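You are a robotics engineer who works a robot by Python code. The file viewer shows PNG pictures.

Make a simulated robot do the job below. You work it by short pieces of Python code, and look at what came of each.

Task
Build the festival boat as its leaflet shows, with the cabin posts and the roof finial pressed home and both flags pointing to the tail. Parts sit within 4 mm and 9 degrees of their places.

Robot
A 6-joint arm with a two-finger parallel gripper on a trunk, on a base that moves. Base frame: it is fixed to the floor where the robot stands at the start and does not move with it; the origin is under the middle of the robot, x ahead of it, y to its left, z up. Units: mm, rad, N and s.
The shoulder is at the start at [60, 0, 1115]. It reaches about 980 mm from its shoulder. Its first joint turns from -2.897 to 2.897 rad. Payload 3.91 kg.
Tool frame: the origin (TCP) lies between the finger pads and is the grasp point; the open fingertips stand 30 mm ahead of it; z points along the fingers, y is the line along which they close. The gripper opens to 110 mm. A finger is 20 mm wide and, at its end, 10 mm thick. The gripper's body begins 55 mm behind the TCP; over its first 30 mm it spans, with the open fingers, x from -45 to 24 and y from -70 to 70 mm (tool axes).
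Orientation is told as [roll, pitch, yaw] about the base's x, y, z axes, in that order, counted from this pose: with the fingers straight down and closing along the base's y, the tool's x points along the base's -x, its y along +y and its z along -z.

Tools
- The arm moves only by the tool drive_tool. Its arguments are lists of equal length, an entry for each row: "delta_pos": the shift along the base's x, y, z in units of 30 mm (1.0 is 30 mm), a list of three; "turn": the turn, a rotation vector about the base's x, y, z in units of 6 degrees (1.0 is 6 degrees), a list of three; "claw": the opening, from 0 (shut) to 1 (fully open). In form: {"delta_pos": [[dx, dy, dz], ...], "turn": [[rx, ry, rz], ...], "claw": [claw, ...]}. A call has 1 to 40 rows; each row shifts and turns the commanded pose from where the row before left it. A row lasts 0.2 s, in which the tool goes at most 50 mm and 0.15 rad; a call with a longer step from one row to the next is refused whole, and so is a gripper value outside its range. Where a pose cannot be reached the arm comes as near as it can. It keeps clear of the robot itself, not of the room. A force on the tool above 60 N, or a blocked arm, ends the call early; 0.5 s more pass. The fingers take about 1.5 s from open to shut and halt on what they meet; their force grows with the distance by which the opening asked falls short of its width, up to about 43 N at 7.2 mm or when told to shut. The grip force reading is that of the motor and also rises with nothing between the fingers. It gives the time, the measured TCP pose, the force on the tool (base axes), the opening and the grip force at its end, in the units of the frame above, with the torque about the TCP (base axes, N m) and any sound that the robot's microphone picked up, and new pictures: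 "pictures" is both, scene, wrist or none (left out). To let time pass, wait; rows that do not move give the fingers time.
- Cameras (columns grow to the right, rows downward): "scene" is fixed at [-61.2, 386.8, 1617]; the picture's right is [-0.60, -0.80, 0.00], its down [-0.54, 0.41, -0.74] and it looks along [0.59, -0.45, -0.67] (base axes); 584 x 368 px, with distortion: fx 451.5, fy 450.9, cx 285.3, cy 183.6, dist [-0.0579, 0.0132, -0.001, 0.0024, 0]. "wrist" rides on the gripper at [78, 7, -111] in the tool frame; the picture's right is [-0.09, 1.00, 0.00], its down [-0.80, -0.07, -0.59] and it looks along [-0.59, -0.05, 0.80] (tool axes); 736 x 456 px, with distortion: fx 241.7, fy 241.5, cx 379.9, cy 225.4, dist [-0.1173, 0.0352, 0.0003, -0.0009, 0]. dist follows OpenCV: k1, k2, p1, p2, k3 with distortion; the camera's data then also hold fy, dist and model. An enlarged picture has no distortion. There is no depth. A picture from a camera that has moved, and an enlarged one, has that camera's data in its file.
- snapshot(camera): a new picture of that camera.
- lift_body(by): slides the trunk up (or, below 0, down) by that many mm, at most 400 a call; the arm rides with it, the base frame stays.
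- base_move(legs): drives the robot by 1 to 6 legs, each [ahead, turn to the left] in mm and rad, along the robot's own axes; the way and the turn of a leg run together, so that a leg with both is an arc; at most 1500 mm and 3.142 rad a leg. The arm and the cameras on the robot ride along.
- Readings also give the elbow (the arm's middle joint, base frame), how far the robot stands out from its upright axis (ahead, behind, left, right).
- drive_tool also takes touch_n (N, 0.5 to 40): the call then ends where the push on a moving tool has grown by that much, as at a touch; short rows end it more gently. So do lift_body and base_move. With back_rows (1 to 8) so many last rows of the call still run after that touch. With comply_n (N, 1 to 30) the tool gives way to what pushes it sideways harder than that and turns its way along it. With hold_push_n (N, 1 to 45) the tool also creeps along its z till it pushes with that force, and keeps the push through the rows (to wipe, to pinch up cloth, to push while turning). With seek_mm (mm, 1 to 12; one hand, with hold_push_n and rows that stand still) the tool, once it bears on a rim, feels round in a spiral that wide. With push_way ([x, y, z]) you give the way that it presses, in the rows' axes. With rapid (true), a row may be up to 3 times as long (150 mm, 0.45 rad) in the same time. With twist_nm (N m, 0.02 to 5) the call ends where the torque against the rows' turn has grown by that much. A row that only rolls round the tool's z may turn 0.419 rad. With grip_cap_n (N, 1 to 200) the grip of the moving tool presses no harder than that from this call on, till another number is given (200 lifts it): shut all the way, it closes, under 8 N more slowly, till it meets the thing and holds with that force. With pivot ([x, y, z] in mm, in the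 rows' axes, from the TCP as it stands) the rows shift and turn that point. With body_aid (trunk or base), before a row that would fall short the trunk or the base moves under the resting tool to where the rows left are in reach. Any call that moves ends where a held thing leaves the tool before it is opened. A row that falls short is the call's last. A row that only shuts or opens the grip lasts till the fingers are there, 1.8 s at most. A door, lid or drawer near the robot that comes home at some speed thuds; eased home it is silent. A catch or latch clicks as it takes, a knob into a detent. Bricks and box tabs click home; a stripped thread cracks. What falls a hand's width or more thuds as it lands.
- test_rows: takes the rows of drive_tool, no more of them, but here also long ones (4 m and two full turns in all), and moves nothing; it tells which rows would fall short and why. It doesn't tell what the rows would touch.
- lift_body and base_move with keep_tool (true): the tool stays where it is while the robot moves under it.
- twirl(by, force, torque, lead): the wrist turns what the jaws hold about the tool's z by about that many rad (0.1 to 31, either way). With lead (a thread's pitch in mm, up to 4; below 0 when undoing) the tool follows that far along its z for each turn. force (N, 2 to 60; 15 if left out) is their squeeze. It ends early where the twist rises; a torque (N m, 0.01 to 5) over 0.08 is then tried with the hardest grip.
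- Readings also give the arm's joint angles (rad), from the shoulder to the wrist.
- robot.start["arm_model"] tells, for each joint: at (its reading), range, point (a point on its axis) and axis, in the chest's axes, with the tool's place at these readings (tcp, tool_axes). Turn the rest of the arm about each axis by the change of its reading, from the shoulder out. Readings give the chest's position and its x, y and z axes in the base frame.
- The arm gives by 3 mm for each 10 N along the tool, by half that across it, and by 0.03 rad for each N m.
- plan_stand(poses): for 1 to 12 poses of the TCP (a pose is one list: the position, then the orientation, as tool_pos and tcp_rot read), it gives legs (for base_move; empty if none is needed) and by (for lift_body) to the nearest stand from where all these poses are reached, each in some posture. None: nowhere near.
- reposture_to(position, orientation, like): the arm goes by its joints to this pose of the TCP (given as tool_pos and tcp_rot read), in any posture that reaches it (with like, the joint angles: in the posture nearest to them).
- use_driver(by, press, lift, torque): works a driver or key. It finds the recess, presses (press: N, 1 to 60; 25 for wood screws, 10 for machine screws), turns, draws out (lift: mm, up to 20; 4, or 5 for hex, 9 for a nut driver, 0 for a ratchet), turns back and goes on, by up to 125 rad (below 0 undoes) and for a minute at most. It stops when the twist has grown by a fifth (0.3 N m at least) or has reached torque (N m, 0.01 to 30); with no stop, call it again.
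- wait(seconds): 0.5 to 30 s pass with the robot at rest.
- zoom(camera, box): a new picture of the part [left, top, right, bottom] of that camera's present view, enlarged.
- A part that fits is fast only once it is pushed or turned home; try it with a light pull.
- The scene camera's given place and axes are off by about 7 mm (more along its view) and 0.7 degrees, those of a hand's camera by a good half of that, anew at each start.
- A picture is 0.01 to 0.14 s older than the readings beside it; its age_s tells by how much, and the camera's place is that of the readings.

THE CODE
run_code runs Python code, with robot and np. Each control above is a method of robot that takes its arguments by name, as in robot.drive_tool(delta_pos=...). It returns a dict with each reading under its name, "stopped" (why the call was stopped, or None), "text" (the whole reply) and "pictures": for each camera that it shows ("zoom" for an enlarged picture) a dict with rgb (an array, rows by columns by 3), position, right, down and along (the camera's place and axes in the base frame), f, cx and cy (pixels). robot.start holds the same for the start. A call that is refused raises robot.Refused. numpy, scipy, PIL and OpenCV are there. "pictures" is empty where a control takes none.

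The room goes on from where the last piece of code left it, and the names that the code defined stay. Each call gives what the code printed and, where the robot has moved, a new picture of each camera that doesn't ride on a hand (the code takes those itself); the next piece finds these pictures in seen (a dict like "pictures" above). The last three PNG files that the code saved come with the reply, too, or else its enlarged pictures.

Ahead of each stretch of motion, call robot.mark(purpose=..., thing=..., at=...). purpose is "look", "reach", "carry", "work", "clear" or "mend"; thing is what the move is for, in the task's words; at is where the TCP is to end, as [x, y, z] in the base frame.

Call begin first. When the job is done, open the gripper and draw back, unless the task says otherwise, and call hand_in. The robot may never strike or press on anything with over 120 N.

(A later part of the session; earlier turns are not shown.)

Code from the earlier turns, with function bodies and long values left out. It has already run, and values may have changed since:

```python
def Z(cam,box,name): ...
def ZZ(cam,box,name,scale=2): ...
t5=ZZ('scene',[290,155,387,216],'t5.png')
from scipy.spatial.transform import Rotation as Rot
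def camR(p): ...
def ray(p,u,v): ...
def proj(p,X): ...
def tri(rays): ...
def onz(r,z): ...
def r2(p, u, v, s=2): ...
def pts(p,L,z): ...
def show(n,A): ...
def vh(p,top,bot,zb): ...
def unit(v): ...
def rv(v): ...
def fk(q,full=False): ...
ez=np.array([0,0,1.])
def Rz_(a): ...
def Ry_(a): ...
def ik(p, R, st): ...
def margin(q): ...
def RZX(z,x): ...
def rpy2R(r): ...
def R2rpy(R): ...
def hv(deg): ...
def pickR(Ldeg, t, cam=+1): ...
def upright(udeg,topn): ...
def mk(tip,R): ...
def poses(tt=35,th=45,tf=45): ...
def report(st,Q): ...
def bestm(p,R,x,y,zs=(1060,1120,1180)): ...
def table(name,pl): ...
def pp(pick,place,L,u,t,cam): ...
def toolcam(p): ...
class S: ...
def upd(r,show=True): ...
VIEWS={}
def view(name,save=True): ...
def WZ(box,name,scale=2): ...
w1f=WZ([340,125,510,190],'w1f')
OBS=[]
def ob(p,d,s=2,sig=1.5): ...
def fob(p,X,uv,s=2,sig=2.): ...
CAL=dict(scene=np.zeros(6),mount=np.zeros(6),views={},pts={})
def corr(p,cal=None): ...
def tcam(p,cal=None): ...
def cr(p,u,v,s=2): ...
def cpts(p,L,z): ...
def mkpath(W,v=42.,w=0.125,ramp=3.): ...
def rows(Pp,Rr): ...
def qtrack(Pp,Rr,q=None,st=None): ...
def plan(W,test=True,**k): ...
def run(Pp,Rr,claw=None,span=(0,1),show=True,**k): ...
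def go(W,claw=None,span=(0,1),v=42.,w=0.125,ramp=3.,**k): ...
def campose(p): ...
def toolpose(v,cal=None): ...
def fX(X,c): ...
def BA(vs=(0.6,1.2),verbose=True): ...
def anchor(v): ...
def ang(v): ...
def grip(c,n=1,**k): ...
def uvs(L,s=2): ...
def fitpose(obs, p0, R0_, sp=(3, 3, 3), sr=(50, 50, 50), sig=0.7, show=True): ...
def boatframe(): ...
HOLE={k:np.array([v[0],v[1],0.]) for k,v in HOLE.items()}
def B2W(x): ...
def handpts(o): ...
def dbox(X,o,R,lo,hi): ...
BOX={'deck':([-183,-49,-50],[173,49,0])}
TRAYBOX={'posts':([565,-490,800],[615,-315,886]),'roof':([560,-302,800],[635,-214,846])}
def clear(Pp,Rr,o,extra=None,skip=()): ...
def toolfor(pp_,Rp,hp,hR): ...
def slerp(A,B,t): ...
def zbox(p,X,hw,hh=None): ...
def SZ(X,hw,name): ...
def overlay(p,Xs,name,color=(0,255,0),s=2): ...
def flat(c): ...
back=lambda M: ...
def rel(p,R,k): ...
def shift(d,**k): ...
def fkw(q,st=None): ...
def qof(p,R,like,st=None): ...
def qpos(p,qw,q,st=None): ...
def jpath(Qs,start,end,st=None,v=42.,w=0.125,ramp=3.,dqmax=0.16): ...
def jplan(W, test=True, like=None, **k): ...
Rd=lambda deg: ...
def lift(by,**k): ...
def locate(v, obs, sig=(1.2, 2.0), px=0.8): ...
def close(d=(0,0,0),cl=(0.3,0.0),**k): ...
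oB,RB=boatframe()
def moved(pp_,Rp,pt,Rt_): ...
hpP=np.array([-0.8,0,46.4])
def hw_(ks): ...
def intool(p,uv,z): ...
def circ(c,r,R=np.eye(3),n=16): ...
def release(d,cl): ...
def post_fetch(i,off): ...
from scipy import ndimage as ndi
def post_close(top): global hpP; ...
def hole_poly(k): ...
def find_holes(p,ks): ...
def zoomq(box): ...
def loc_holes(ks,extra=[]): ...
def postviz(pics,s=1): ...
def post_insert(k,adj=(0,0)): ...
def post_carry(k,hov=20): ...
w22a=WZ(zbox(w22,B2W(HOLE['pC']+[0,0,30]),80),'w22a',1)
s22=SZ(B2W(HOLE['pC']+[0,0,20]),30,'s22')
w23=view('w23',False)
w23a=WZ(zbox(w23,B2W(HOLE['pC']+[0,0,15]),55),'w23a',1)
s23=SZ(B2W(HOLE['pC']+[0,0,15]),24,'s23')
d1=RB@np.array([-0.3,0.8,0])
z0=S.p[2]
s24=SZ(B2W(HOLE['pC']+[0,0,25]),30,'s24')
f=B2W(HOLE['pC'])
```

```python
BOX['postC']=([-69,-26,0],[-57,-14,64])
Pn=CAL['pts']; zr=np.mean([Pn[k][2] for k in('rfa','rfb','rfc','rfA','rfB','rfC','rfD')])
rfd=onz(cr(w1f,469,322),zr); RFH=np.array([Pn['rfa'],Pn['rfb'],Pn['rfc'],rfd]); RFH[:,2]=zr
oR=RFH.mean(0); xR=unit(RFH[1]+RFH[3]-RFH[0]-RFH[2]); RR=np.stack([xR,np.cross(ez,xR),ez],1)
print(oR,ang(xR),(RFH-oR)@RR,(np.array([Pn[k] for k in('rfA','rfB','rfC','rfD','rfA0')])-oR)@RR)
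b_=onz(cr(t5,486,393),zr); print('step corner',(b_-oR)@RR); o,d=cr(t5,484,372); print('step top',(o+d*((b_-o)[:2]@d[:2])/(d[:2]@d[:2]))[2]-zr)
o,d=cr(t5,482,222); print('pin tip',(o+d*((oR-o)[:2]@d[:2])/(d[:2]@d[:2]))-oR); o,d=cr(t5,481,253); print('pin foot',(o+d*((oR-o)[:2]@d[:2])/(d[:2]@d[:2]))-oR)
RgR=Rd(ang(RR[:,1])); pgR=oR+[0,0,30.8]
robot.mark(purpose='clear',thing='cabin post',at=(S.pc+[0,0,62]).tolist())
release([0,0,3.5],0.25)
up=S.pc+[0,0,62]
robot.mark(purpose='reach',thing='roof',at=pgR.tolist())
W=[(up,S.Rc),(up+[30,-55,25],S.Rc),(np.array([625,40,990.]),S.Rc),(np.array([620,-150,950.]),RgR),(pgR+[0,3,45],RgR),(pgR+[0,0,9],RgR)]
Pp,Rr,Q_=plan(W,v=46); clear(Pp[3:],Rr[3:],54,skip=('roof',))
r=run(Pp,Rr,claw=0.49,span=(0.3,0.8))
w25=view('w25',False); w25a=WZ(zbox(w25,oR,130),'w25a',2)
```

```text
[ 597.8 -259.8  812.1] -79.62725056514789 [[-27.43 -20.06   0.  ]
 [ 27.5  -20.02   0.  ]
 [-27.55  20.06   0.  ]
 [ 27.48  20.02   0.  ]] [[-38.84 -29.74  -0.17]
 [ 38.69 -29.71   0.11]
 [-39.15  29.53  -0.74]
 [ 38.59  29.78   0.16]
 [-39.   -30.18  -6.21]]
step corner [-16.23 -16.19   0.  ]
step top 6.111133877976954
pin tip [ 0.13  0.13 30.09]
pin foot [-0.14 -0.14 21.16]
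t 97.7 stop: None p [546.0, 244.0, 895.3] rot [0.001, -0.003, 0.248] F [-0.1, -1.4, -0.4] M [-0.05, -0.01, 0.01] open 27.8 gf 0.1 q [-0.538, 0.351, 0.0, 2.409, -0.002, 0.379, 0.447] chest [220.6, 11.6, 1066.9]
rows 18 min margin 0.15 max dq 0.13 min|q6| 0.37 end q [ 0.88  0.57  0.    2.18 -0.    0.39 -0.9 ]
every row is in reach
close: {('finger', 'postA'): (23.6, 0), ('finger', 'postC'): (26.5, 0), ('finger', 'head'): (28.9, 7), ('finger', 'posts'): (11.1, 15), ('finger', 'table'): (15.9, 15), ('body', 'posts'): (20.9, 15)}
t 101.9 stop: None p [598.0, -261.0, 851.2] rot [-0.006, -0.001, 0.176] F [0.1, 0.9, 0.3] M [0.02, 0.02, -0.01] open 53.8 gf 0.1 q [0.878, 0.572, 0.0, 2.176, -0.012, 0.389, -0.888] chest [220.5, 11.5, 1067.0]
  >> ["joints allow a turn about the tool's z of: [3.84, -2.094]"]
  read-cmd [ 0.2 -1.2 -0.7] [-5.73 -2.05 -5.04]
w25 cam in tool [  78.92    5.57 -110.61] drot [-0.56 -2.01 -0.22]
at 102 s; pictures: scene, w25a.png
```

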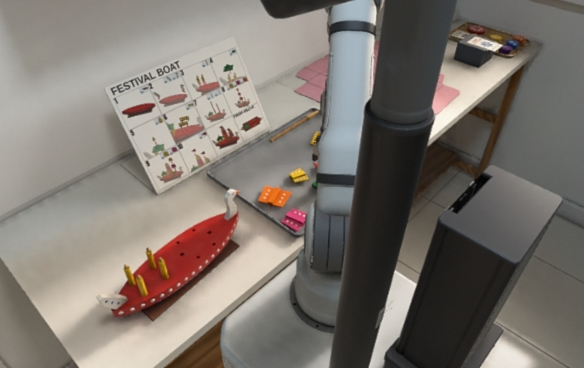

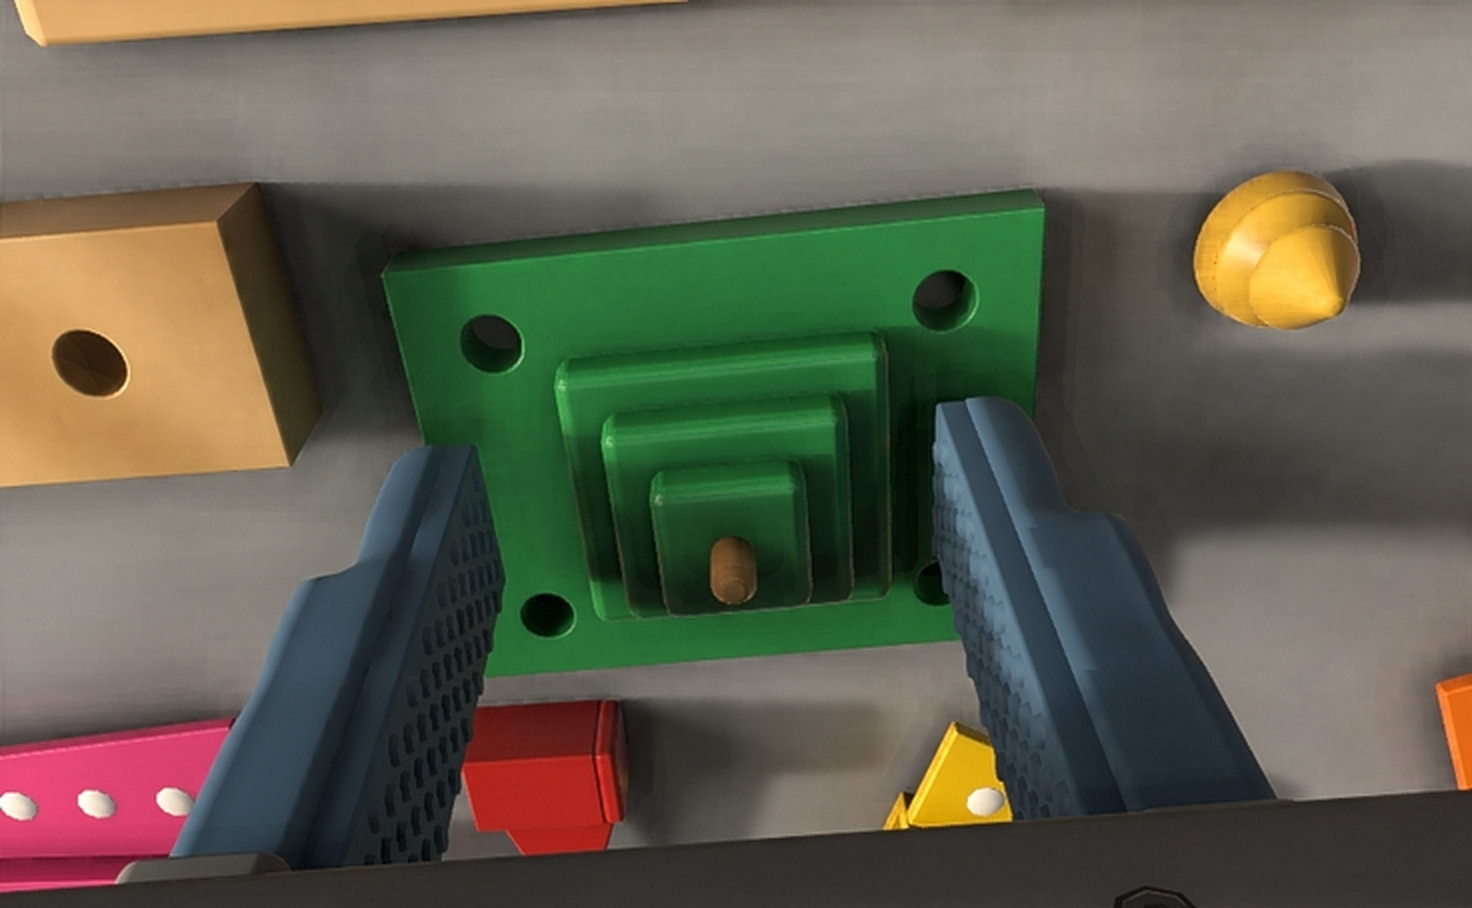

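```python
ob(w25a,{'rfa':(945,300),'rfb':(492,344),'rfA':(1044,207),'rfB':(384,273),'rfA0':(1034,188),'blk':(217,221),'blk0':(258,183),'blk3':(290,465),'fin':(1336,311),'q1':(17,805),'q2':(97,803),'y1':(985,801)})
locate('w25',[(w25a,np.vstack([RFH[[0,1,3]],Pn['rfA'],Pn['rfB'],Pn['blk'],Pn['blk0'],Pn['fin'],Pn['q1'],Pn['q2'],Pn['y1']]),uvs([(945,300),(492,344),(548,615),(1044,207),(384,273),(217,221),(258,183),(1336,311),(17,805),(97,803),(985,801)]))])
r=go([(pgR,RgR)],claw=0.42,v=5,ramp=1.5,touch_n=4)
close((0,0,0),(0.36,0.0))
w26=view('w26',False); w26a=WZ(zbox(w26,oR,115),'w26a',2)
MR=(RFH-oR)@RR
overlay(w26a,[RFH],'w26a')
```

```text
w25 corr [-0.13  0.11 -0.07  0.06  0.11 -1.3 ] res px [ 0.1 -0.8  0.3 -1.4  0.6 -0.6  2.2 -0.3 -1.2  0.4  1.3 -2.4 -2.6 -0.7 -3.   3.2  1.2  1.   0.8  1.2  1.3  0.7] 
  true-cmd [-0.47 -2.64 -0.99] [-3.35 -1.33 -5.14] true-read [-0.67 -1.43 -0.29]
t 103.9 stop: None p [598.1, -256.0, 842.8] rot [-0.007, 0.003, 0.186] F [-0.1, -0.2, 0.8] M [0.0, 0.03, -0.02] open 45.8 gf 0.0 q [0.867, 0.588, 0.0, 2.18, -0.014, 0.368, -0.885] chest [220.6, 11.5, 1067.0]
  >> ["joints allow a turn about the tool's z of: [3.84, -2.094]"]
  read-cmd [ 0.3  3.8 -0.1] [-7.43  1.67  4.97]
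t 109.9 stop: None p [598.3, -256.0, 843.1] rot [-0.007, 0.003, 0.186] F [-0.7, -0.1, -0.3] M [0.04, 0.01, 0.0] open 38.6 gf 37.9 q [0.867, 0.588, 0.0, 2.18, -0.014, 0.368, -0.885] chest [220.6, 11.5, 1067.0]
w26 cam in tool [  78.01    4.99 -110.6 ] drot [ 0.47 -2.93 -3.64]
at 110 s; pictures: scene, w26a.png
```

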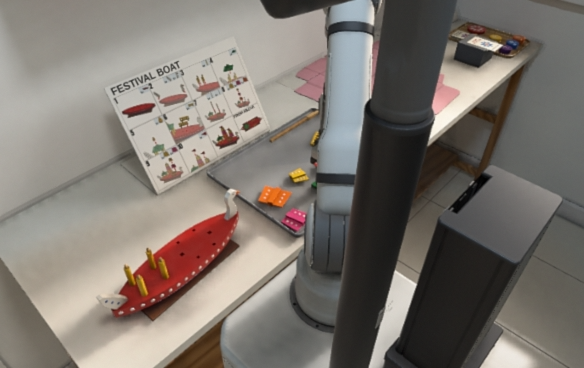

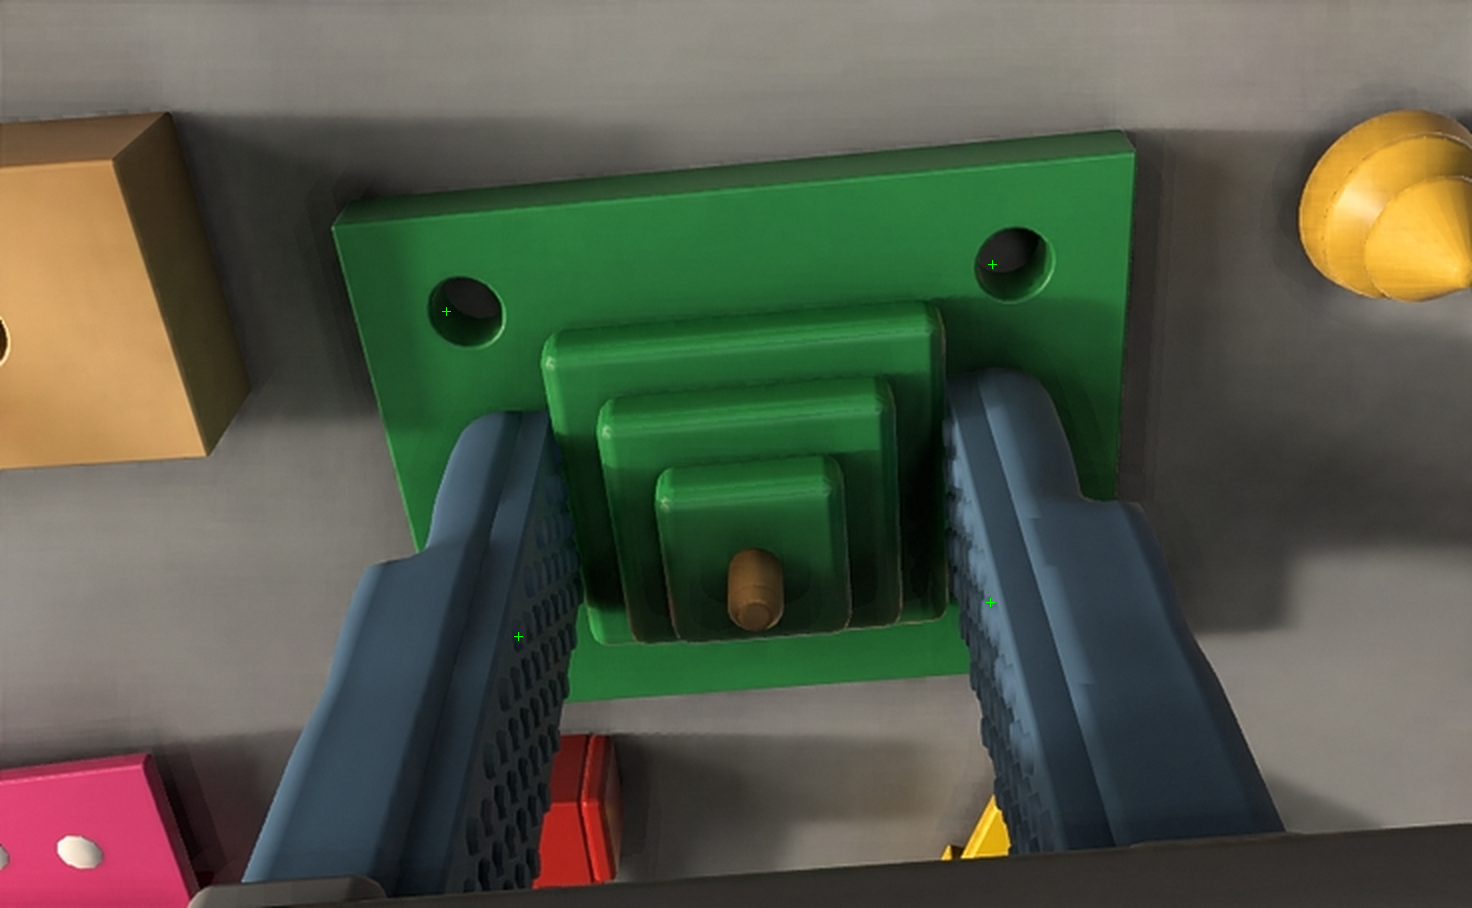

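```python
MRo=np.array([[-27.5,-20,0],[27.5,-20,0],[-39,-30,0],[39,-30,0],[0,0,30.]])
hp,hR=fitpose([(tcam(w26a),MRo,uvs([(1015,264),(467,312),(1135,151),(333,228),(756,613)]))],S.Rc.T@(oR-S.pc),S.Rc.T@RR,sp=(2,2,1),sr=(10,10,30)); print(hp)
ps,Rs_=toolfor(B2W([-90.5,0,51.8+6.2]),RB,hp,hR)
robot.mark(purpose='carry',thing='roof',at=ps.tolist())
W=[(S.pc+[0,0,30],S.Rc),(np.array([612,-160,955.]),S.Rc),(np.array([622,10,1000.]),S.Rc),(ps+[12,-50,52],Rs_),(ps+[0,0,15],Rs_)]
Pp,Rr,Q_=plan(W,v=42); RX=np.array([(x,y,-6.2) for x in(-39,-20,0,20,39) for y in(-30,-20,0,20,30)])
clear(Pp[3:],Rr[3:],40,extra=RX@hR.T+hp,skip=('roof','posts'))
r=run(Pp,Rr)
w27=view('w27',False); loc_holes(['m1','r1','r3','m2','r2','r4'])
w27a=WZ(zbox(w27,B2W([-90,-8,65]),125),'w27a',2); s27=SZ(B2W([-90,0,55]),45,'s27')
PINS=np.array([B2W(HOLE[k]+[0,0,z]) for k in('pA','pB','pC','pD') for z in(0,51.8,62.8)])
pR,RRw=S.pc+S.Rc@hp,S.Rc@hR; print('roof',(pR-oB)@RB,np.degrees(Rot.from_matrix(RB.T@RRw).as_rotvec()))
for p,n in((w27a,'w27a'),(s27,'s27')): overlay(p,[PINS,np.vstack([MRo,MRo[:4]*[1,-1,1]])@RRw.T+pR],n)
```

```text
fit d [-0.19 -0.61 -0.45 19.85  1.28  0.14] sd [0.08 0.11 0.35 7.63 4.48 2.77] res px [-2.5 -0.5  2.   0.7 -0.1 -1.1  0.1 -2.3  0.4  3. ]
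[ 0.61  0.19 31.25]
rows 18 min margin 0.21 max dq 0.12 min|q6| 0.37 end q [-0.58  0.26  0.    2.28  0.01  0.62  0.48]
every row is in reach
close: {('part', 'postB'): (3.2, 15), ('part', 'postD'): (3.2, 15), ('part', 'postA'): (3.2, 15), ('part', 'postC'): (3.2, 15), ('finger', 'postB'): (10.7, 15), ('finger', 'postD'): (10.7, 15), ('finger', 'postA'): (11.5, 15), ('finger', 'postC'): (11.5, 15), ('part', 'tail'): (19.7, 15)}
t 114.0 stop: None p [561.8, 277.0, 956.2] rot [-0.006, 0.024, 0.244] F [1.0, 1.4, 0.1] M [-0.02, -0.01, -0.01] open 38.6 gf 37.9 q [-0.578, 0.271, 0.0, 2.262, 0.012, 0.634, 0.48] chest [220.7, 11.6, 1067.0]
  >> ["joints allow a turn about the tool's z of: [2.443, -3.491]"]
  read-cmd [2.64 2.62 1.75] [-5.57  2.89  2.08]
w27 cam in tool [  79.14    7.24 -110.98] drot [-2.08 -3.09 -2.9 ]
found ['m1', 'r1', 'r3', 'm2', 'r2', 'r4']
w27 corr [-0.73  0.02  0.13 -0.31 -0.1   1.15] res px [-0.2 -0.1 -0.1 -0.2 -0.  -0.4  0.   0.5 -0.3  0.4  0.5 -0.2] 
  true-cmd [1.34 2.26 1.48] [-2.37  5.81  2.47] true-read [-1.3  -0.36 -0.27]
roof [-92.34   1.64  74.49] [-0.36 -0.05  0.14]
at 114 s; pictures: scene, w27a.png, s27.png
```

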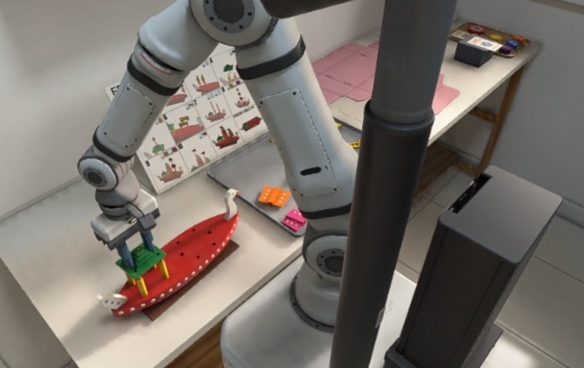

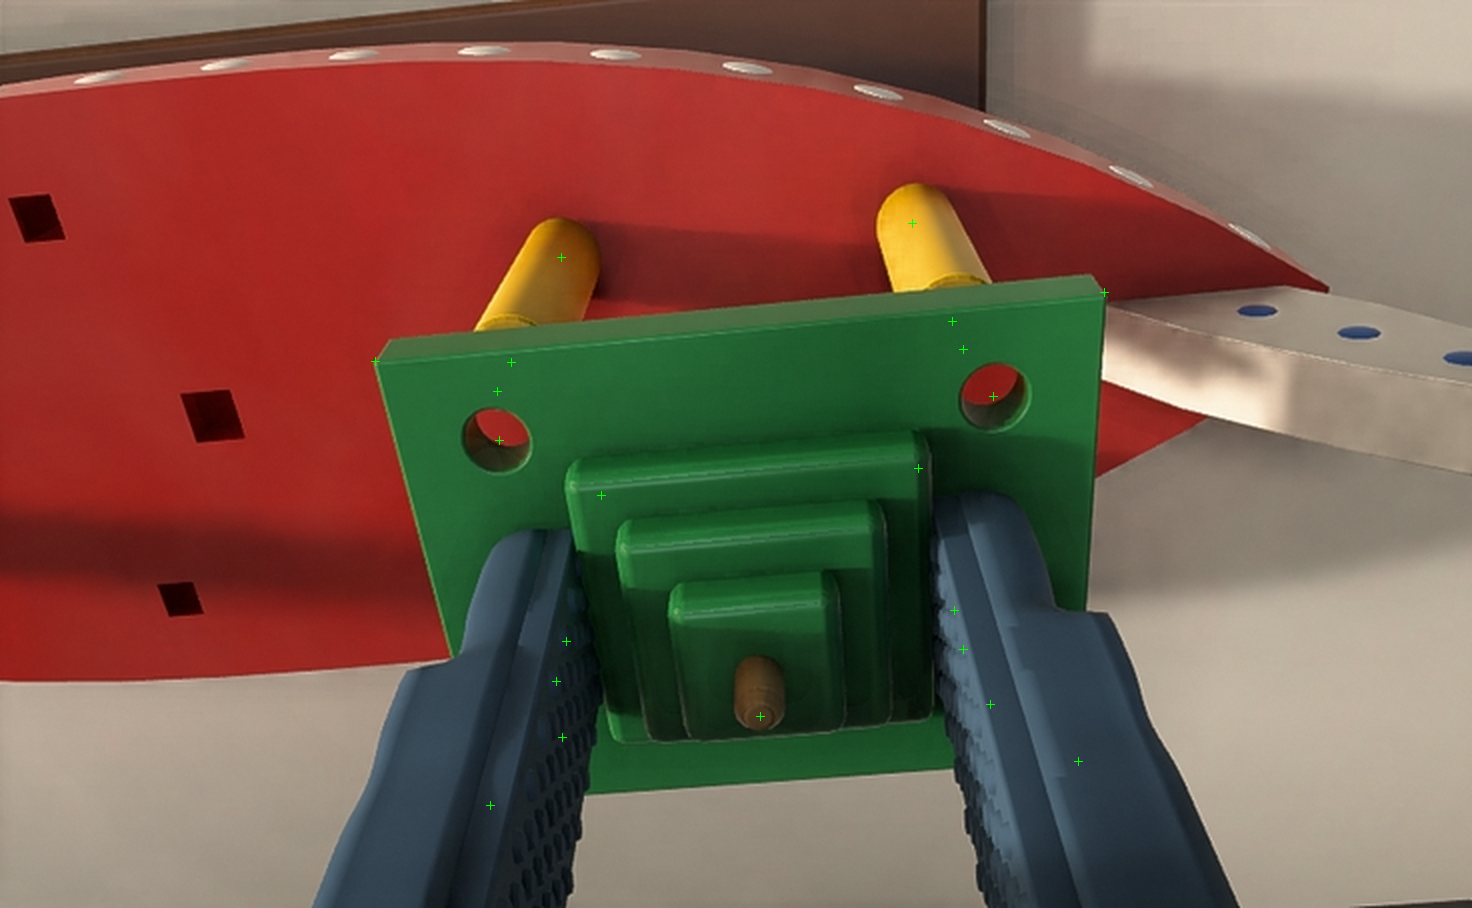

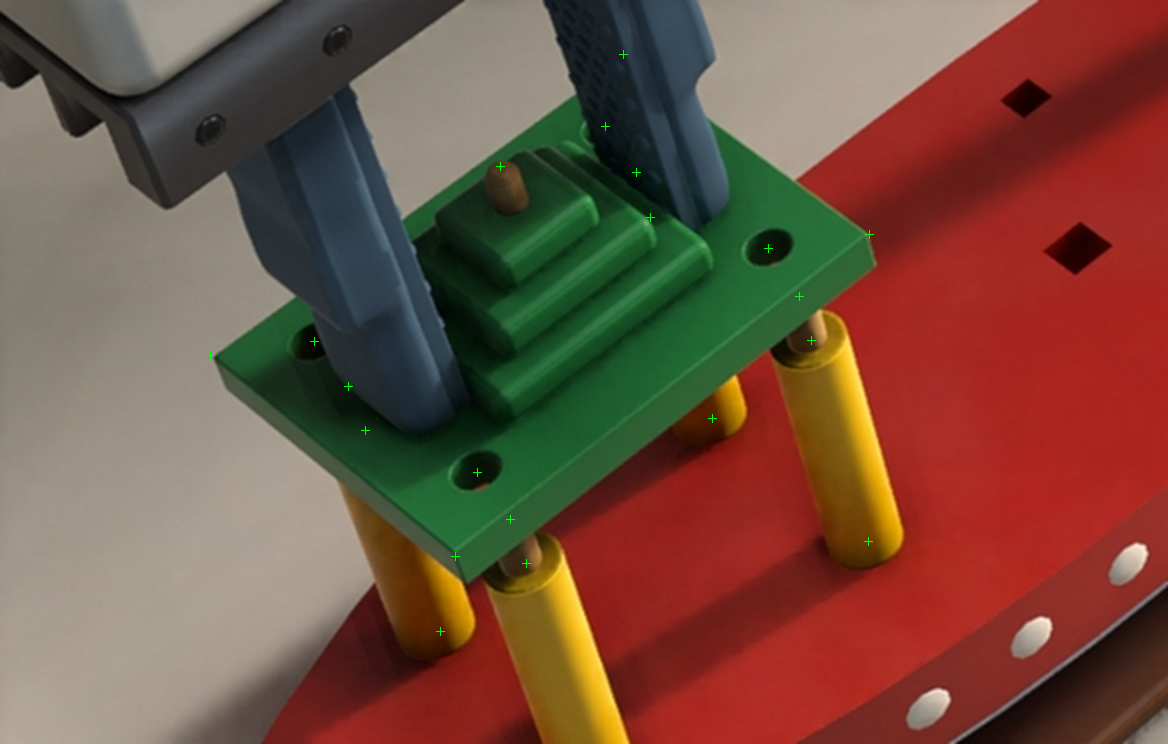

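```python
tgt=B2W([-90.6,0.15,58]); pt_,Rt_=moved(pR,RRw,tgt,RB)
r=go([(pt_+[0,0,13],Rt_)],v=3,ramp=1.5,touch_n=5)
w28=view('w28',False); loc_holes(['m1','r1','r3','m2','r2','r4'])
pR,RRw=S.pc+S.Rc@hp,S.Rc@hR; e=(pR-tgt)@RB; print('roof',e,np.degrees(Rot.from_matrix(RB.T@RRw).as_rotvec()))
if np.hypot(*e[:2])<1.3:
    d1=-RB@np.array([e[0],e[1],0])*0.8; z0=S.p[2]
    r=go([(S.pc+d1+[0,0,-2.5],S.Rc),(S.pc+d1+[0,0,-e[2]-1.2],S.Rc)],v=3.5,ramp=2,touch_n=6); print('sank',z0-S.p[2],'of',e[2])
s28=SZ(B2W([-90,0,55]),45,'s28'); overlay(s28,[np.vstack([MRo,MRo[:4]*[1,-1,1]])@RB.T+tgt],'s28',s=1)
```

```text
t 115.1 stop: None p [558.5, 274.3, 951.5] rot [0.0, 0.016, 0.243] F [0.6, 0.3, 0.4] M [0.02, 0.01, 0.01] open 38.6 gf 37.9 q [-0.574, 0.269, 0.0, 2.279, 0.014, 0.609, 0.475] chest [220.6, 11.6, 1067.0]
  >> ["joints allow a turn about the tool's z of: [2.443, -3.491]"]
  read-cmd [-0.79 -0.21 -0.95] [ 2.17 -3.43  0.95]
w28 cam in tool [  77.86    6.18 -112.37] drot [-2.63 -1.91 -0.86]
found ['m1', 'r1', 'r3', 'm2', 'r2', 'r4']
w28 corr [-0.34 -0.49  0.32 -0.53 -0.61  0.98] res px [ 0.1 -0.7 -0.2 -0.1 -0.3 -0.   0.5 -0.2 -0.5  0.8  0.4  0.2] 
  true-cmd [-0.99 -1.06 -0.37] [ 3.64 -0.01  2.5 ] true-read [-0.2  -0.84  0.58]
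roof [ 0.68 -1.19 12.63] [0.05 0.2  0.14]
at 115 s; pictures: scene, s28.png
```

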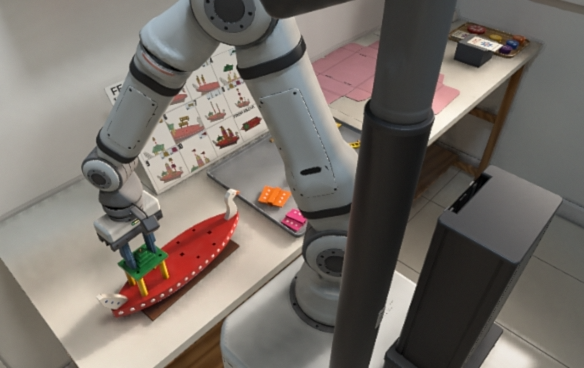

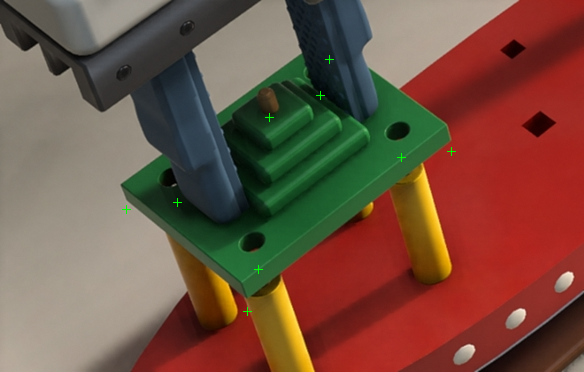

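```python
d1=-RB@np.array([e[0],e[1],0])*0.65; z0=S.p[2]
r=go([(S.pc+d1+[0,0,-2],S.Rc),(S.pc+d1+[0,0,-e[2]-1.2],S.Rc)],v=3,ramp=2,touch_n=6); print('sank',z0-S.p[2],'of',e[2])
s28=SZ(B2W([-90,0,55]),45,'s28'); overlay(s28,[np.vstack([MRo,MRo[:4]*[1,-1,1]])@RB.T+tgt],'s28',s=1)
```

```text
t 117.1 stop: stopped in row 7: the force on the tool changed by as much as was asked; the commanded pose now lies on the row's line, as far along as the tool got p [560.7, 275.6, 939.7] rot [-0.003, 0.014, 0.242] F [0.3, 0.2, 0.6] M [-0.04, -0.04, -0.01] open 38.6 gf 38.1 q [-0.576, 0.297, 0.0, 2.281, 0.007, 0.579, 0.482] chest [220.4, 11.6, 1066.9]
  >> ["joints allow a turn about the tool's z of: [2.443, -3.491]", "stopped in row 7: the force on the tool changed by as much as was asked; the commanded pose now lies on the row's line, as far along as the tool got"]
sank 11.799999999999955 of 12.627949042862042
at 117 s; pictures: scene, s28.png
```

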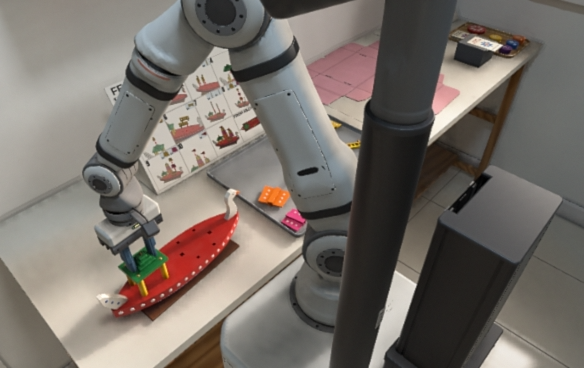

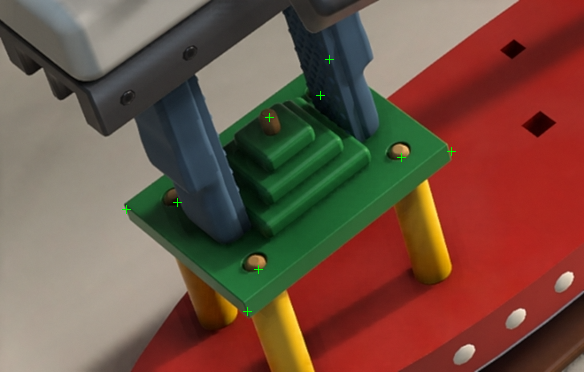

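```python
w29=view('w29',False); loc_holes(['m1','r1','r3','m2','r2','r4'])
pR,RRw=S.pc+S.Rc@hp,S.Rc@hR; print('roof',(pR-tgt)@RB,np.degrees(Rot.from_matrix(RB.T@RRw).as_rotvec()))
w29a=WZ(zbox(w29,B2W([-90,-8,55]),115),'w29a',1); overlay(w29a,[MRo@RRw.T+pR,PINS[[2,8]]],'w29a',s=1)
s29=SZ(B2W([-90,-10,55]),36,'s29'); overlay(s29,[np.vstack([MRo,MRo[:4]*[1,-1,1]])@RB.T+tgt,PINS[2::3]],'s29',s=2)
```

```text
w29 cam in tool [  78.74    6.34 -113.13] drot [-1.39 -2.66  1.07]
found ['m1', 'r1', 'r3', 'm2', 'r2', 'r4']
w29 corr [-0.56 -0.19  0.12 -0.04 -0.25 -0.06] res px [-0.5 -0.3 -0.7  0.   0.6  0.9  0.1  0.2  0.6 -0.3 -0.2 -0.6] 
  true-cmd [-0.75 -1.01  1.83] [1.53 1.71 2.51] true-read [-0.75 -1.01  1.83]
roof [0.08 0.81 2.07] [0.26 0.01 0.14]
at 117 s; pictures: w29a.png, s29.png
```

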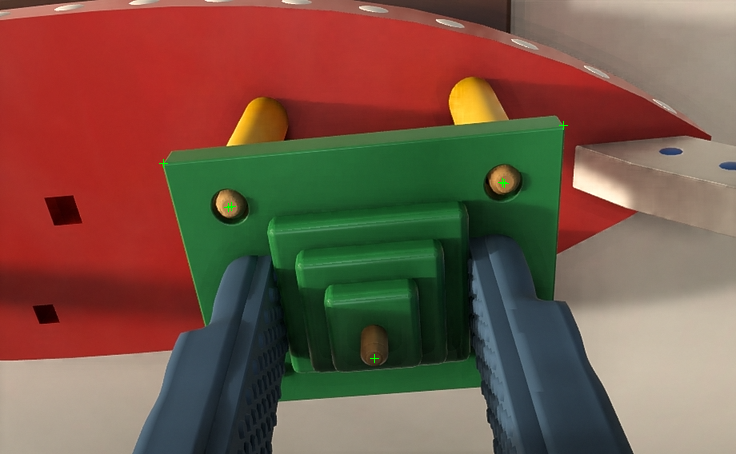

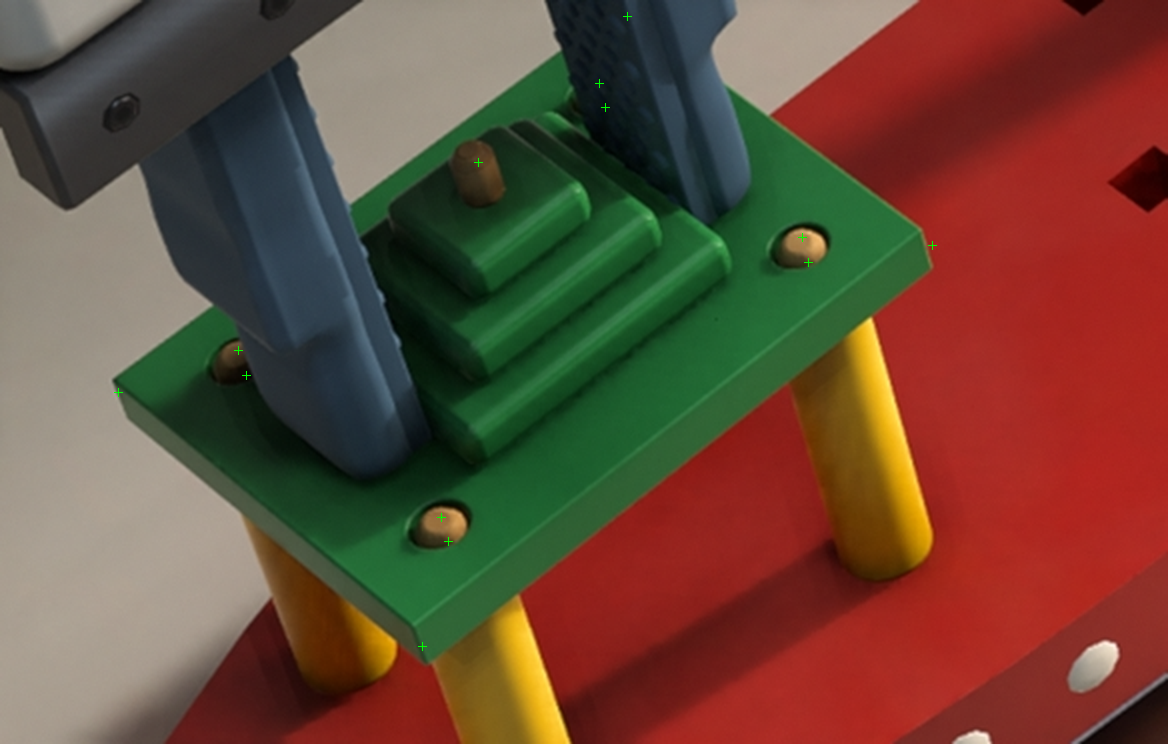

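```python
z0=S.pc[2]; r=go([(S.pc+RB@[0,-0.5,-3.5],S.Rc)],v=2,ramp=1,touch_n=8)
w30=view('w30',False); loc_holes(['m1','r1','r3','m2','r2','r4'])
pR,RRw=S.pc+S.Rc@hp,S.Rc@hR; print('roof',(pR-tgt)@RB,np.degrees(Rot.from_matrix(RB.T@RRw).as_rotvec()))
s29=SZ(B2W([-90,-10,55]),36,'s29'); overlay(s29,[np.vstack([MRo,MRo[:4]*[1,-1,1]])@RB.T+tgt,PINS[2::3]],'s29',s=1)
```

```text
t 118.4 stop: stopped in row 3: the force on the tool changed by as much as was asked; the commanded pose now lies on the row's line, as far along as the tool got p [560.5, 275.6, 939.7] rot [-0.003, 0.014, 0.241] F [0.1, -0.2, 0.7] M [-0.06, 0.0, 0.01] open 38.6 gf 37.8 q [-0.576, 0.297, 0.0, 2.281, 0.005, 0.578, 0.483] chest [220.4, 11.5, 1066.9]
  >> ["joints allow a turn about the tool's z of: [2.443, -3.491]", "stopped in row 3: the force on the tool changed by as much as was asked; the commanded pose now lies on the row's line, as far along as the tool got"]
w30 cam in tool [  78.65    6.24 -113.03] drot [-1.   -2.98  1.87]
found ['m1', 'r1', 'r3', 'm2', 'r2', 'r4']
w30 corr [-0.55 -0.25  0.06 -0.03 -0.28  0.09] res px [-0.6 -0.3 -0.5 -0.1  0.4  0.7  0.   0.3  0.6 -0.3  0.1 -0.3] 
  true-cmd [-0.68 -1.04  1.77] [1.31 1.27 3.49] true-read [-0.68 -1.04  1.77]
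roof [0.09 0.69 2.01] [ 0.28 -0.01  0.14]
at 118 s; pictures: scene, s29.png
```

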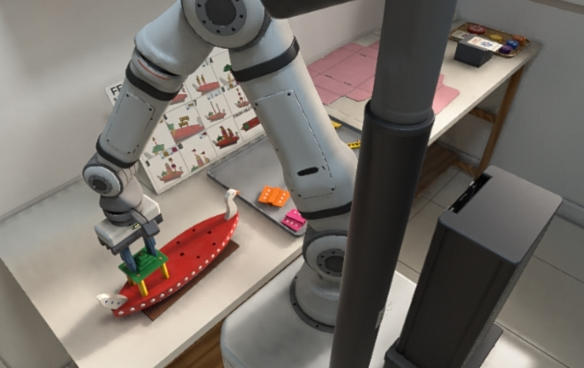

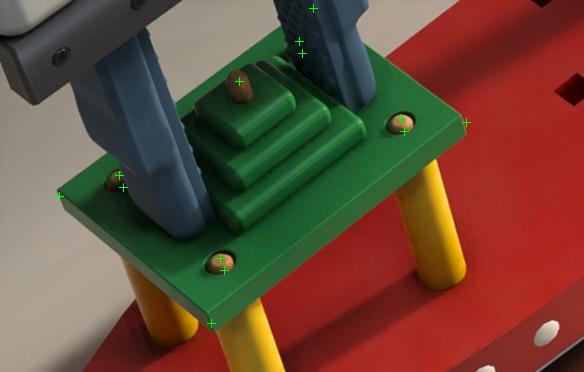

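```python
ROOFZ=60.0; BOX['roof']=([-130,-30,52],[-51,30,60]); BOX['pyr']=([-111,-20,60],[-70,20,90]); TRAYBOX.clear()
fin=tri([ray(corr(o[0]),*o[2]) for o in OBS if o[1]=='fin']); print(fin); fin=fin[0]
FL=805.6
def sil(p,uv,c):   # radius and height at which a silhouette ray passes the vertical axis through c
    o,d=cr(p,*uv); t=((c-o)[:2]@d[:2])/(d[:2]@d[:2]); X=o+t*d; return round(float(np.linalg.norm((X-c)[:2])),1),round(float(X[2]-FL),1)
print([sil(t5,u,fin) for u in((323,520),(405,520),(347,487),(394,495))])
RgF=Rd(12); pgF=np.array([fin[0],fin[1],FL+32])
robot.mark(purpose='clear',thing='roof',at=(S.pc+[0,0,45]).tolist())
grip(0.46)
up=S.pc+[0,0,42]
robot.mark(purpose='reach',thing='roof finial',at=pgF.tolist())
W=[(up,S.Rc),(up+[28,-70,10],S.Rc),(np.array([618,30,990.]),RgF),(np.array([595,-130,940.]),RgF),(pgF+[0,3,45],RgF),(pgF+[0,0,8],RgF)]
Pp,Rr,Q_=plan(W,v=46); clear(Pp[3:],Rr[3:],45)
r=run(Pp,Rr,claw=0.30,span=(0.3,0.8))
w31=view('w31',False); w31a=WZ(zbox(w31,fin-[0,0,15],150),'w31a',2)
```

```text
(array([ 564.84, -198.87,  829.94]), [0.09, 0.15, 0.96, 0.72, 0.09])
[(8.5, 5.0), (9.0, 6.8), (3.9, 15.1), (6.3, 13.8)]
t 119.4 stop: None p [561.1, 275.2, 939.5] rot [-0.003, 0.014, 0.241] F [1.4, 0.7, -0.1] M [-0.01, 0.04, 0.03] open 50.9 gf 0.1 q [-0.576, 0.295, 0.0, 2.285, 0.005, 0.576, 0.483] chest [220.6, 11.6, 1067.0]
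  >> ['mean force: [0.01, 0.43, 0.71]', "joints allow a turn about the tool's z of: [2.443, -3.491]"]
rows 17 min margin 0.18 max dq 0.13 min|q6| 0.26 end q [ 0.81  0.51  0.    2.37  0.    0.26 -0.87]
every row is in reach
close: {('finger', 'pyr'): (19.5, 0), ('finger', 'head'): (26.5, 7), ('finger', 'table'): (9.6, 14)}
t 123.2 stop: None p [565.4, -199.8, 842.9] rot [-0.002, 0.0, 0.211] F [0.7, 0.3, 0.6] M [0.0, 0.01, -0.01] open 32.6 gf 0.0 q [0.81, 0.515, 0.0, 2.367, -0.005, 0.258, -0.86] chest [220.6, 11.5, 1067.0]
  >> ["joints allow a turn about the tool's z of: [3.84, -2.094]"]
  read-cmd [ 0.56 -0.93 -2.7 ] [-1.96 -0.42  1.56]
w31 cam in tool [  77.43    7.36 -112.21] drot [-1.26 -1.78 -0.99]
at 123 s; pictures: scene, w31a.png
```

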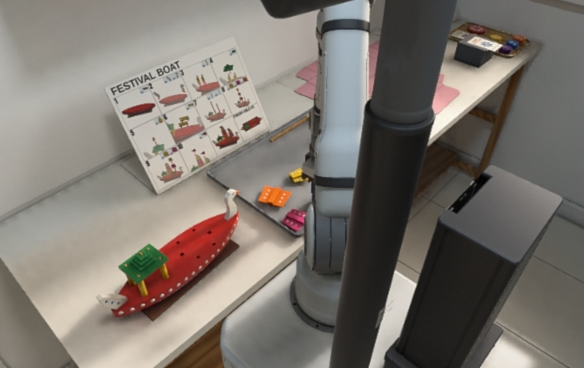

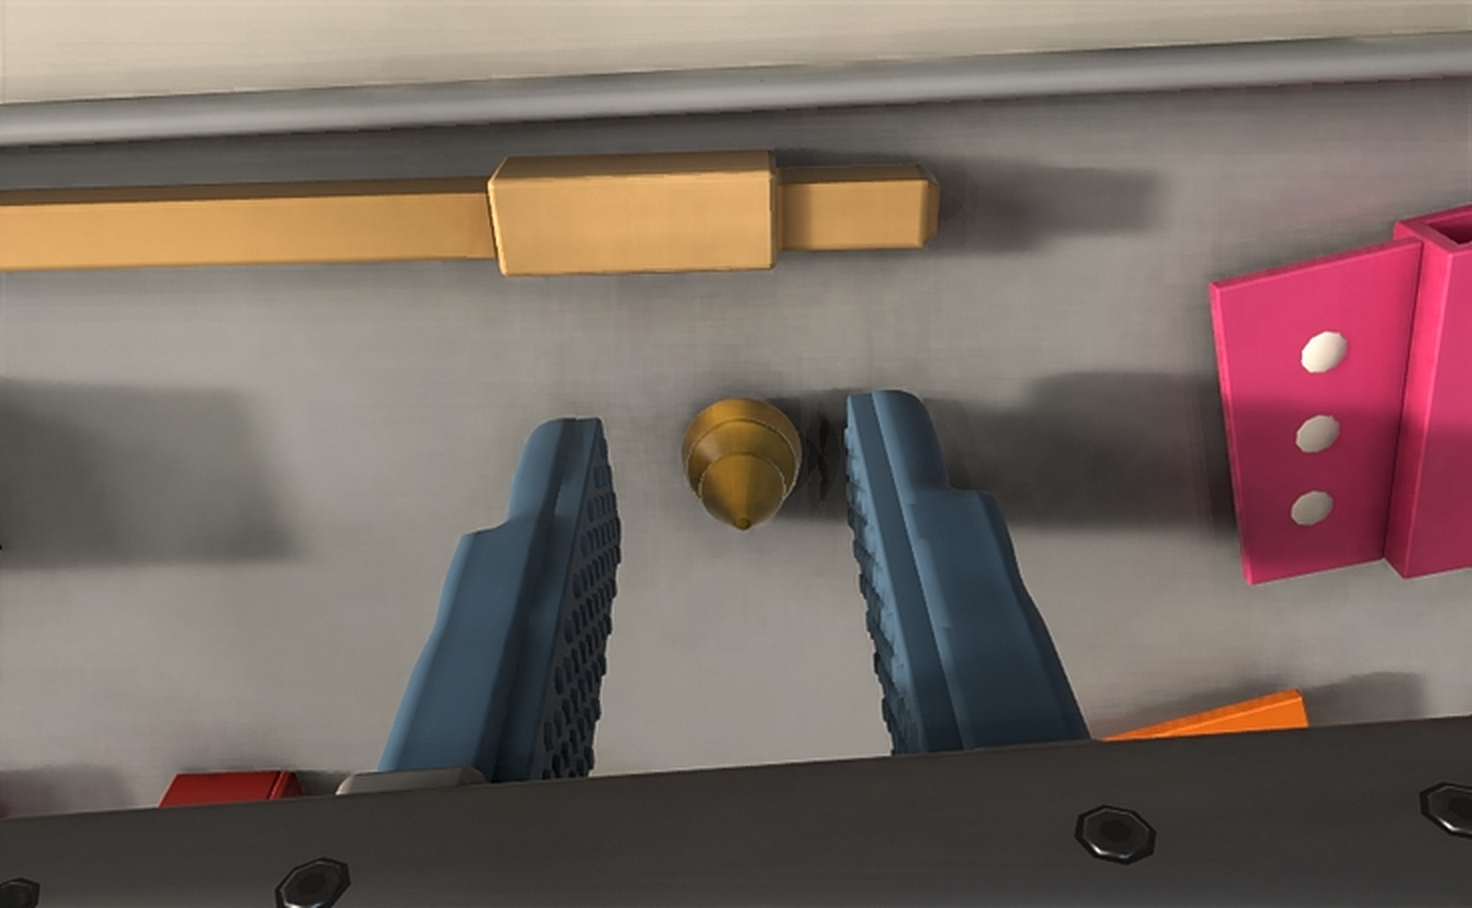

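```python
ob(w31a,{'k1':(1324,352),'k2':(1317,433),'k3':(1311,508),'fin':(744,523)})
locate('w31',[(w31a,np.array([Pn['k1'],Pn['k2'],Pn['k3'],fin]),uvs([(1324,352),(1317,433),(1311,508),(744,523)]))])
print('fin in tool',S.Rc.T@(fin-S.pc))
for a_,b_ in(((490,181),(599,531)),((502,274),(561,505)),((772,267),(457,582)),((774,171),(494,611))): print('collar',tri([cr(w31a,*a_),cr(t5,*b_)]))
for z in(815,818,821): print('rim inner',z,cpts(w31a,[(0,145),(700,112),(1470,75)],z).tolist())
e=pgF-S.pc; r=go([(S.pc+e*[0.7,0.7,1],S.Rc)],claw=0.24,v=4,ramp=1,touch_n=4)
close((0,0,0),(0.17,0.0))
w32=view('w32',False); w32a=WZ(zbox(w32,fin-[0,0,15],60),'w32a',1)
```

```text
w31 corr [-1.49 -0.11 -0.89 -0.45  0.2   1.78] res px [ 0.  -0.3  0.3 -0.2 -0.1 -1.5 -0.6  1.8] 
  true-cmd [ 0.39 -1.83 -0.97] [-1.37  1.38  3.13] true-read [-0.16 -0.9   1.73]
fin in tool [-0.03  1.88 14.69]
collar (array([ 529.12, -234.62,  814.57]), [0.04, 0.04])
collar (array([ 540.11, -233.24,  814.93]), [0.24, 0.24])
collar (array([ 534.9 , -198.95,  815.84]), [0.13, 0.13])
collar (array([ 523.93, -200.15,  814.86]), [0.22, 0.22])
rim inner 815 [[531.7858480976888, -292.9623971730667, 815.0], [518.1748405841499, -209.90257312907164, 815.0], [503.65693390414486, -121.77113935384712, 815.0]]
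rim inner 818 [[530.886806252524, -291.2029648749217, 818.0], [517.5658234363556, -209.91298779545352, 818.0], [503.35726575106156, -123.65946734766226, 818.0]]
rim inner 821 [[529.9877644073594, -289.44353257677676, 821.0], [516.9568062885611, -209.92340246183542, 821.0], [503.05759759797826, -125.54779534147738, 821.0]]
t 124.2 stop: None p [565.9, -198.1, 837.6] rot [-0.002, 0.0, 0.211] F [-0.3, 0.8, 0.1] M [-0.03, 0.0, -0.04] open 26.6 gf 0.0 q [0.806, 0.531, 0.0, 2.368, -0.007, 0.241, -0.855] chest [220.5, 11.5, 1067.0]
  >> ["joints allow a turn about the tool's z of: [3.84, -2.094]"]
  read-cmd [0.94 1.32 0.  ] [-0.59 -1.8  -1.57]
t 125.2 stop: None p [566.0, -198.0, 837.1] rot [-0.002, 0.0, 0.211] F [-0.5, 1.2, 1.1] M [0.0, 0.01, -0.01] open 16.5 gf 43.5 q [0.806, 0.532, 0.0, 2.368, -0.007, 0.241, -0.853] chest [220.5, 11.5, 1067.0]
w32 cam in tool [  79.03    6.07 -113.01] drot [-1.52 -2.6  -1.55]
at 125 s; pictures: scene, w32a.png
```

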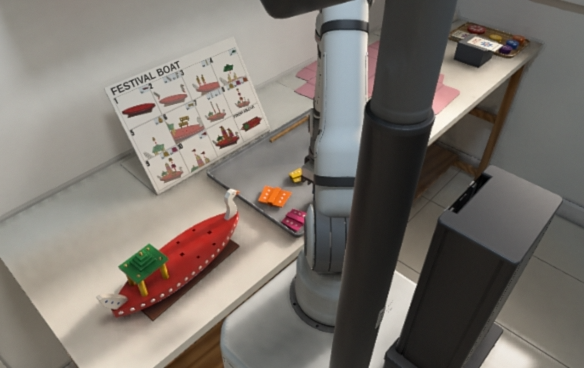

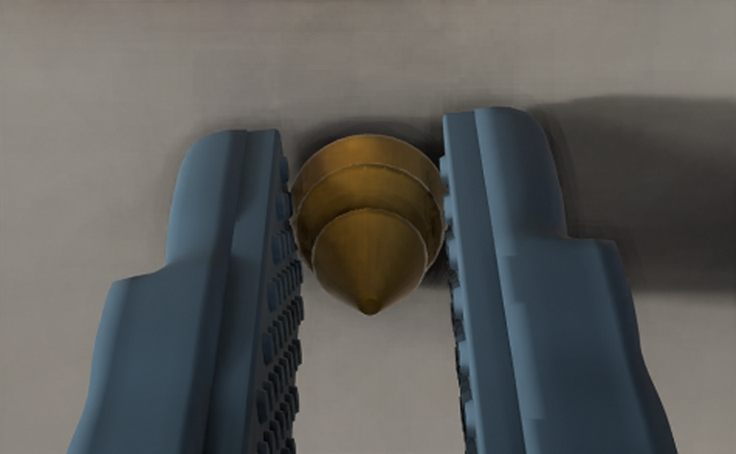

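```python
def find_dots(p,X,rmm=2.3):
    im=p['rgb'].astype(float); cp=corr(p); c=proj(cp,X)[0]; rp=rmm*cp['f']/((X-cp['position'])@camR(cp)[2]); rad=int(rp*2.4+4)
    x0,y0=int(c[0])-rad,int(c[1])-rad
    if x0<0 or y0<0 or c[0]+rad>=im.shape[1] or c[1]+rad>=im.shape[0]: return None
    w=im[y0:y0+2*rad,x0:x0+2*rad]; sat=(w.max(2)-w.min(2))/(w.max(2)+1); m=(sat<0.38)&(w.max(2)>60)
    lab,n=ndi.label(ndi.binary_fill_holes(m)); best=None
    for j in range(1,n+1):
        mm=lab==j; a=mm.sum()
        if mm[0].any() or mm[-1].any() or mm[:,0].any() or mm[:,-1].any() or not(0.35<a/(np.pi*rp*rp)<2.0): continue
        cy,cx=ndi.center_of_mass(mm); u=np.array([cx+x0,cy+y0])
        if best is None or np.linalg.norm(u-c)<np.linalg.norm(best-c): best=u
    return best
def dot_obs(ks):
    w=VIEWS[S.view]['p']; obs=[]; got=[]
    for k in ks:
        X=CAL['pts'][k]; c=proj(corr(w),X)[0]
        if not(8<c[0]<728 and 8<c[1]<270) or (X-w['position'])@camR(w)[2]<20: continue
        p=zoomq(zbox(w,X,75)); u=find_dots(p,X)
        if u is not None: obs.append((p,X[None],u[None])); got.append(k)
    print('dots',got); return obs
locate('w32',dot_obs(['k1','k2','k3','k4','k5','k6','o1','o2','o3']))
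zb=S.pc[2]-FL; o,d=r2(tcam(w32a),370,307,1); tipF=o+d*(zb-24.3-o[2])/d[2]; print(zb,tipF)
hpF=np.array([tipF[0],0,zb])
Rt_=Rd(ang(RB[:,1])); tgtF=B2W([-90.5,0.3,ROOFZ+21]); ps=tgtF-Rt_@hpF
robot.mark(purpose='carry',thing='roof finial',at=ps.tolist())
W=[(S.pc+[0,0,30],S.Rc),(np.array([592,-125,945.]),S.Rc),(np.array([612,20,990.]),Rt_),(ps+[12,-50,42],Rt_),(ps+[0,0,14],Rt_)]
Pp,Rr,Q_=plan(W,v=42); clear(Pp[3:],Rr[3:],17,extra=hpF[None])
r=run(Pp,Rr)
w33=view('w33',False)
w33a=WZ(zbox(w33,B2W([-90,-8,75]),115),'w33a',2); s33=SZ(B2W([-90,0,90]),30,'s33')
```

```text
dots ['k1', 'k2', 'k3', 'k4', 'k5', 'k6']
w32 corr [ 0.24 -0.63  1.17 -0.65  0.6  -0.94] res px [ 0.8  0.  -0.3 -0.4 -0.6 -1.   0.2  0.4 -0.6  1.2  0.5 -0.5] 
  true-cmd [0.11 0.8  0.03] [ 2.22  0.74 -2.39] true-read [-0.93 -0.62  0.53]
32.02984764546056 [0.71 0.23 7.73]
rows 17 min margin 0.17 max dq 0.12 min|q6| 0.24 end q [-0.58  0.21  0.    2.27  0.    0.66  0.5 ]
every row is in reach
close: {('finger', 'pyr'): (7.0, 14), ('part', 'pyr'): (5.0, 14)}
t 129.1 stop: None p [560.2, 275.1, 977.1] rot [-0.008, 0.002, 0.241] F [-0.6, 0.0, -0.9] M [0.05, 0.01, 0.0] open 16.5 gf 43.3 q [-0.583, 0.215, 0.0, 2.262, -0.009, 0.668, 0.506] chest [220.5, 11.6, 1067.0]
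  >> ["joints allow a turn about the tool's z of: [2.443, -3.491]"]
  read-cmd [ 1.28  0.63 -0.15] [-8.25  0.03 -1.18]
w33 cam in tool [  78.4    7.  -110.3] drot [-0.54 -1.   -2.85]
at 129 s; pictures: scene, w33a.png, s33.png
```

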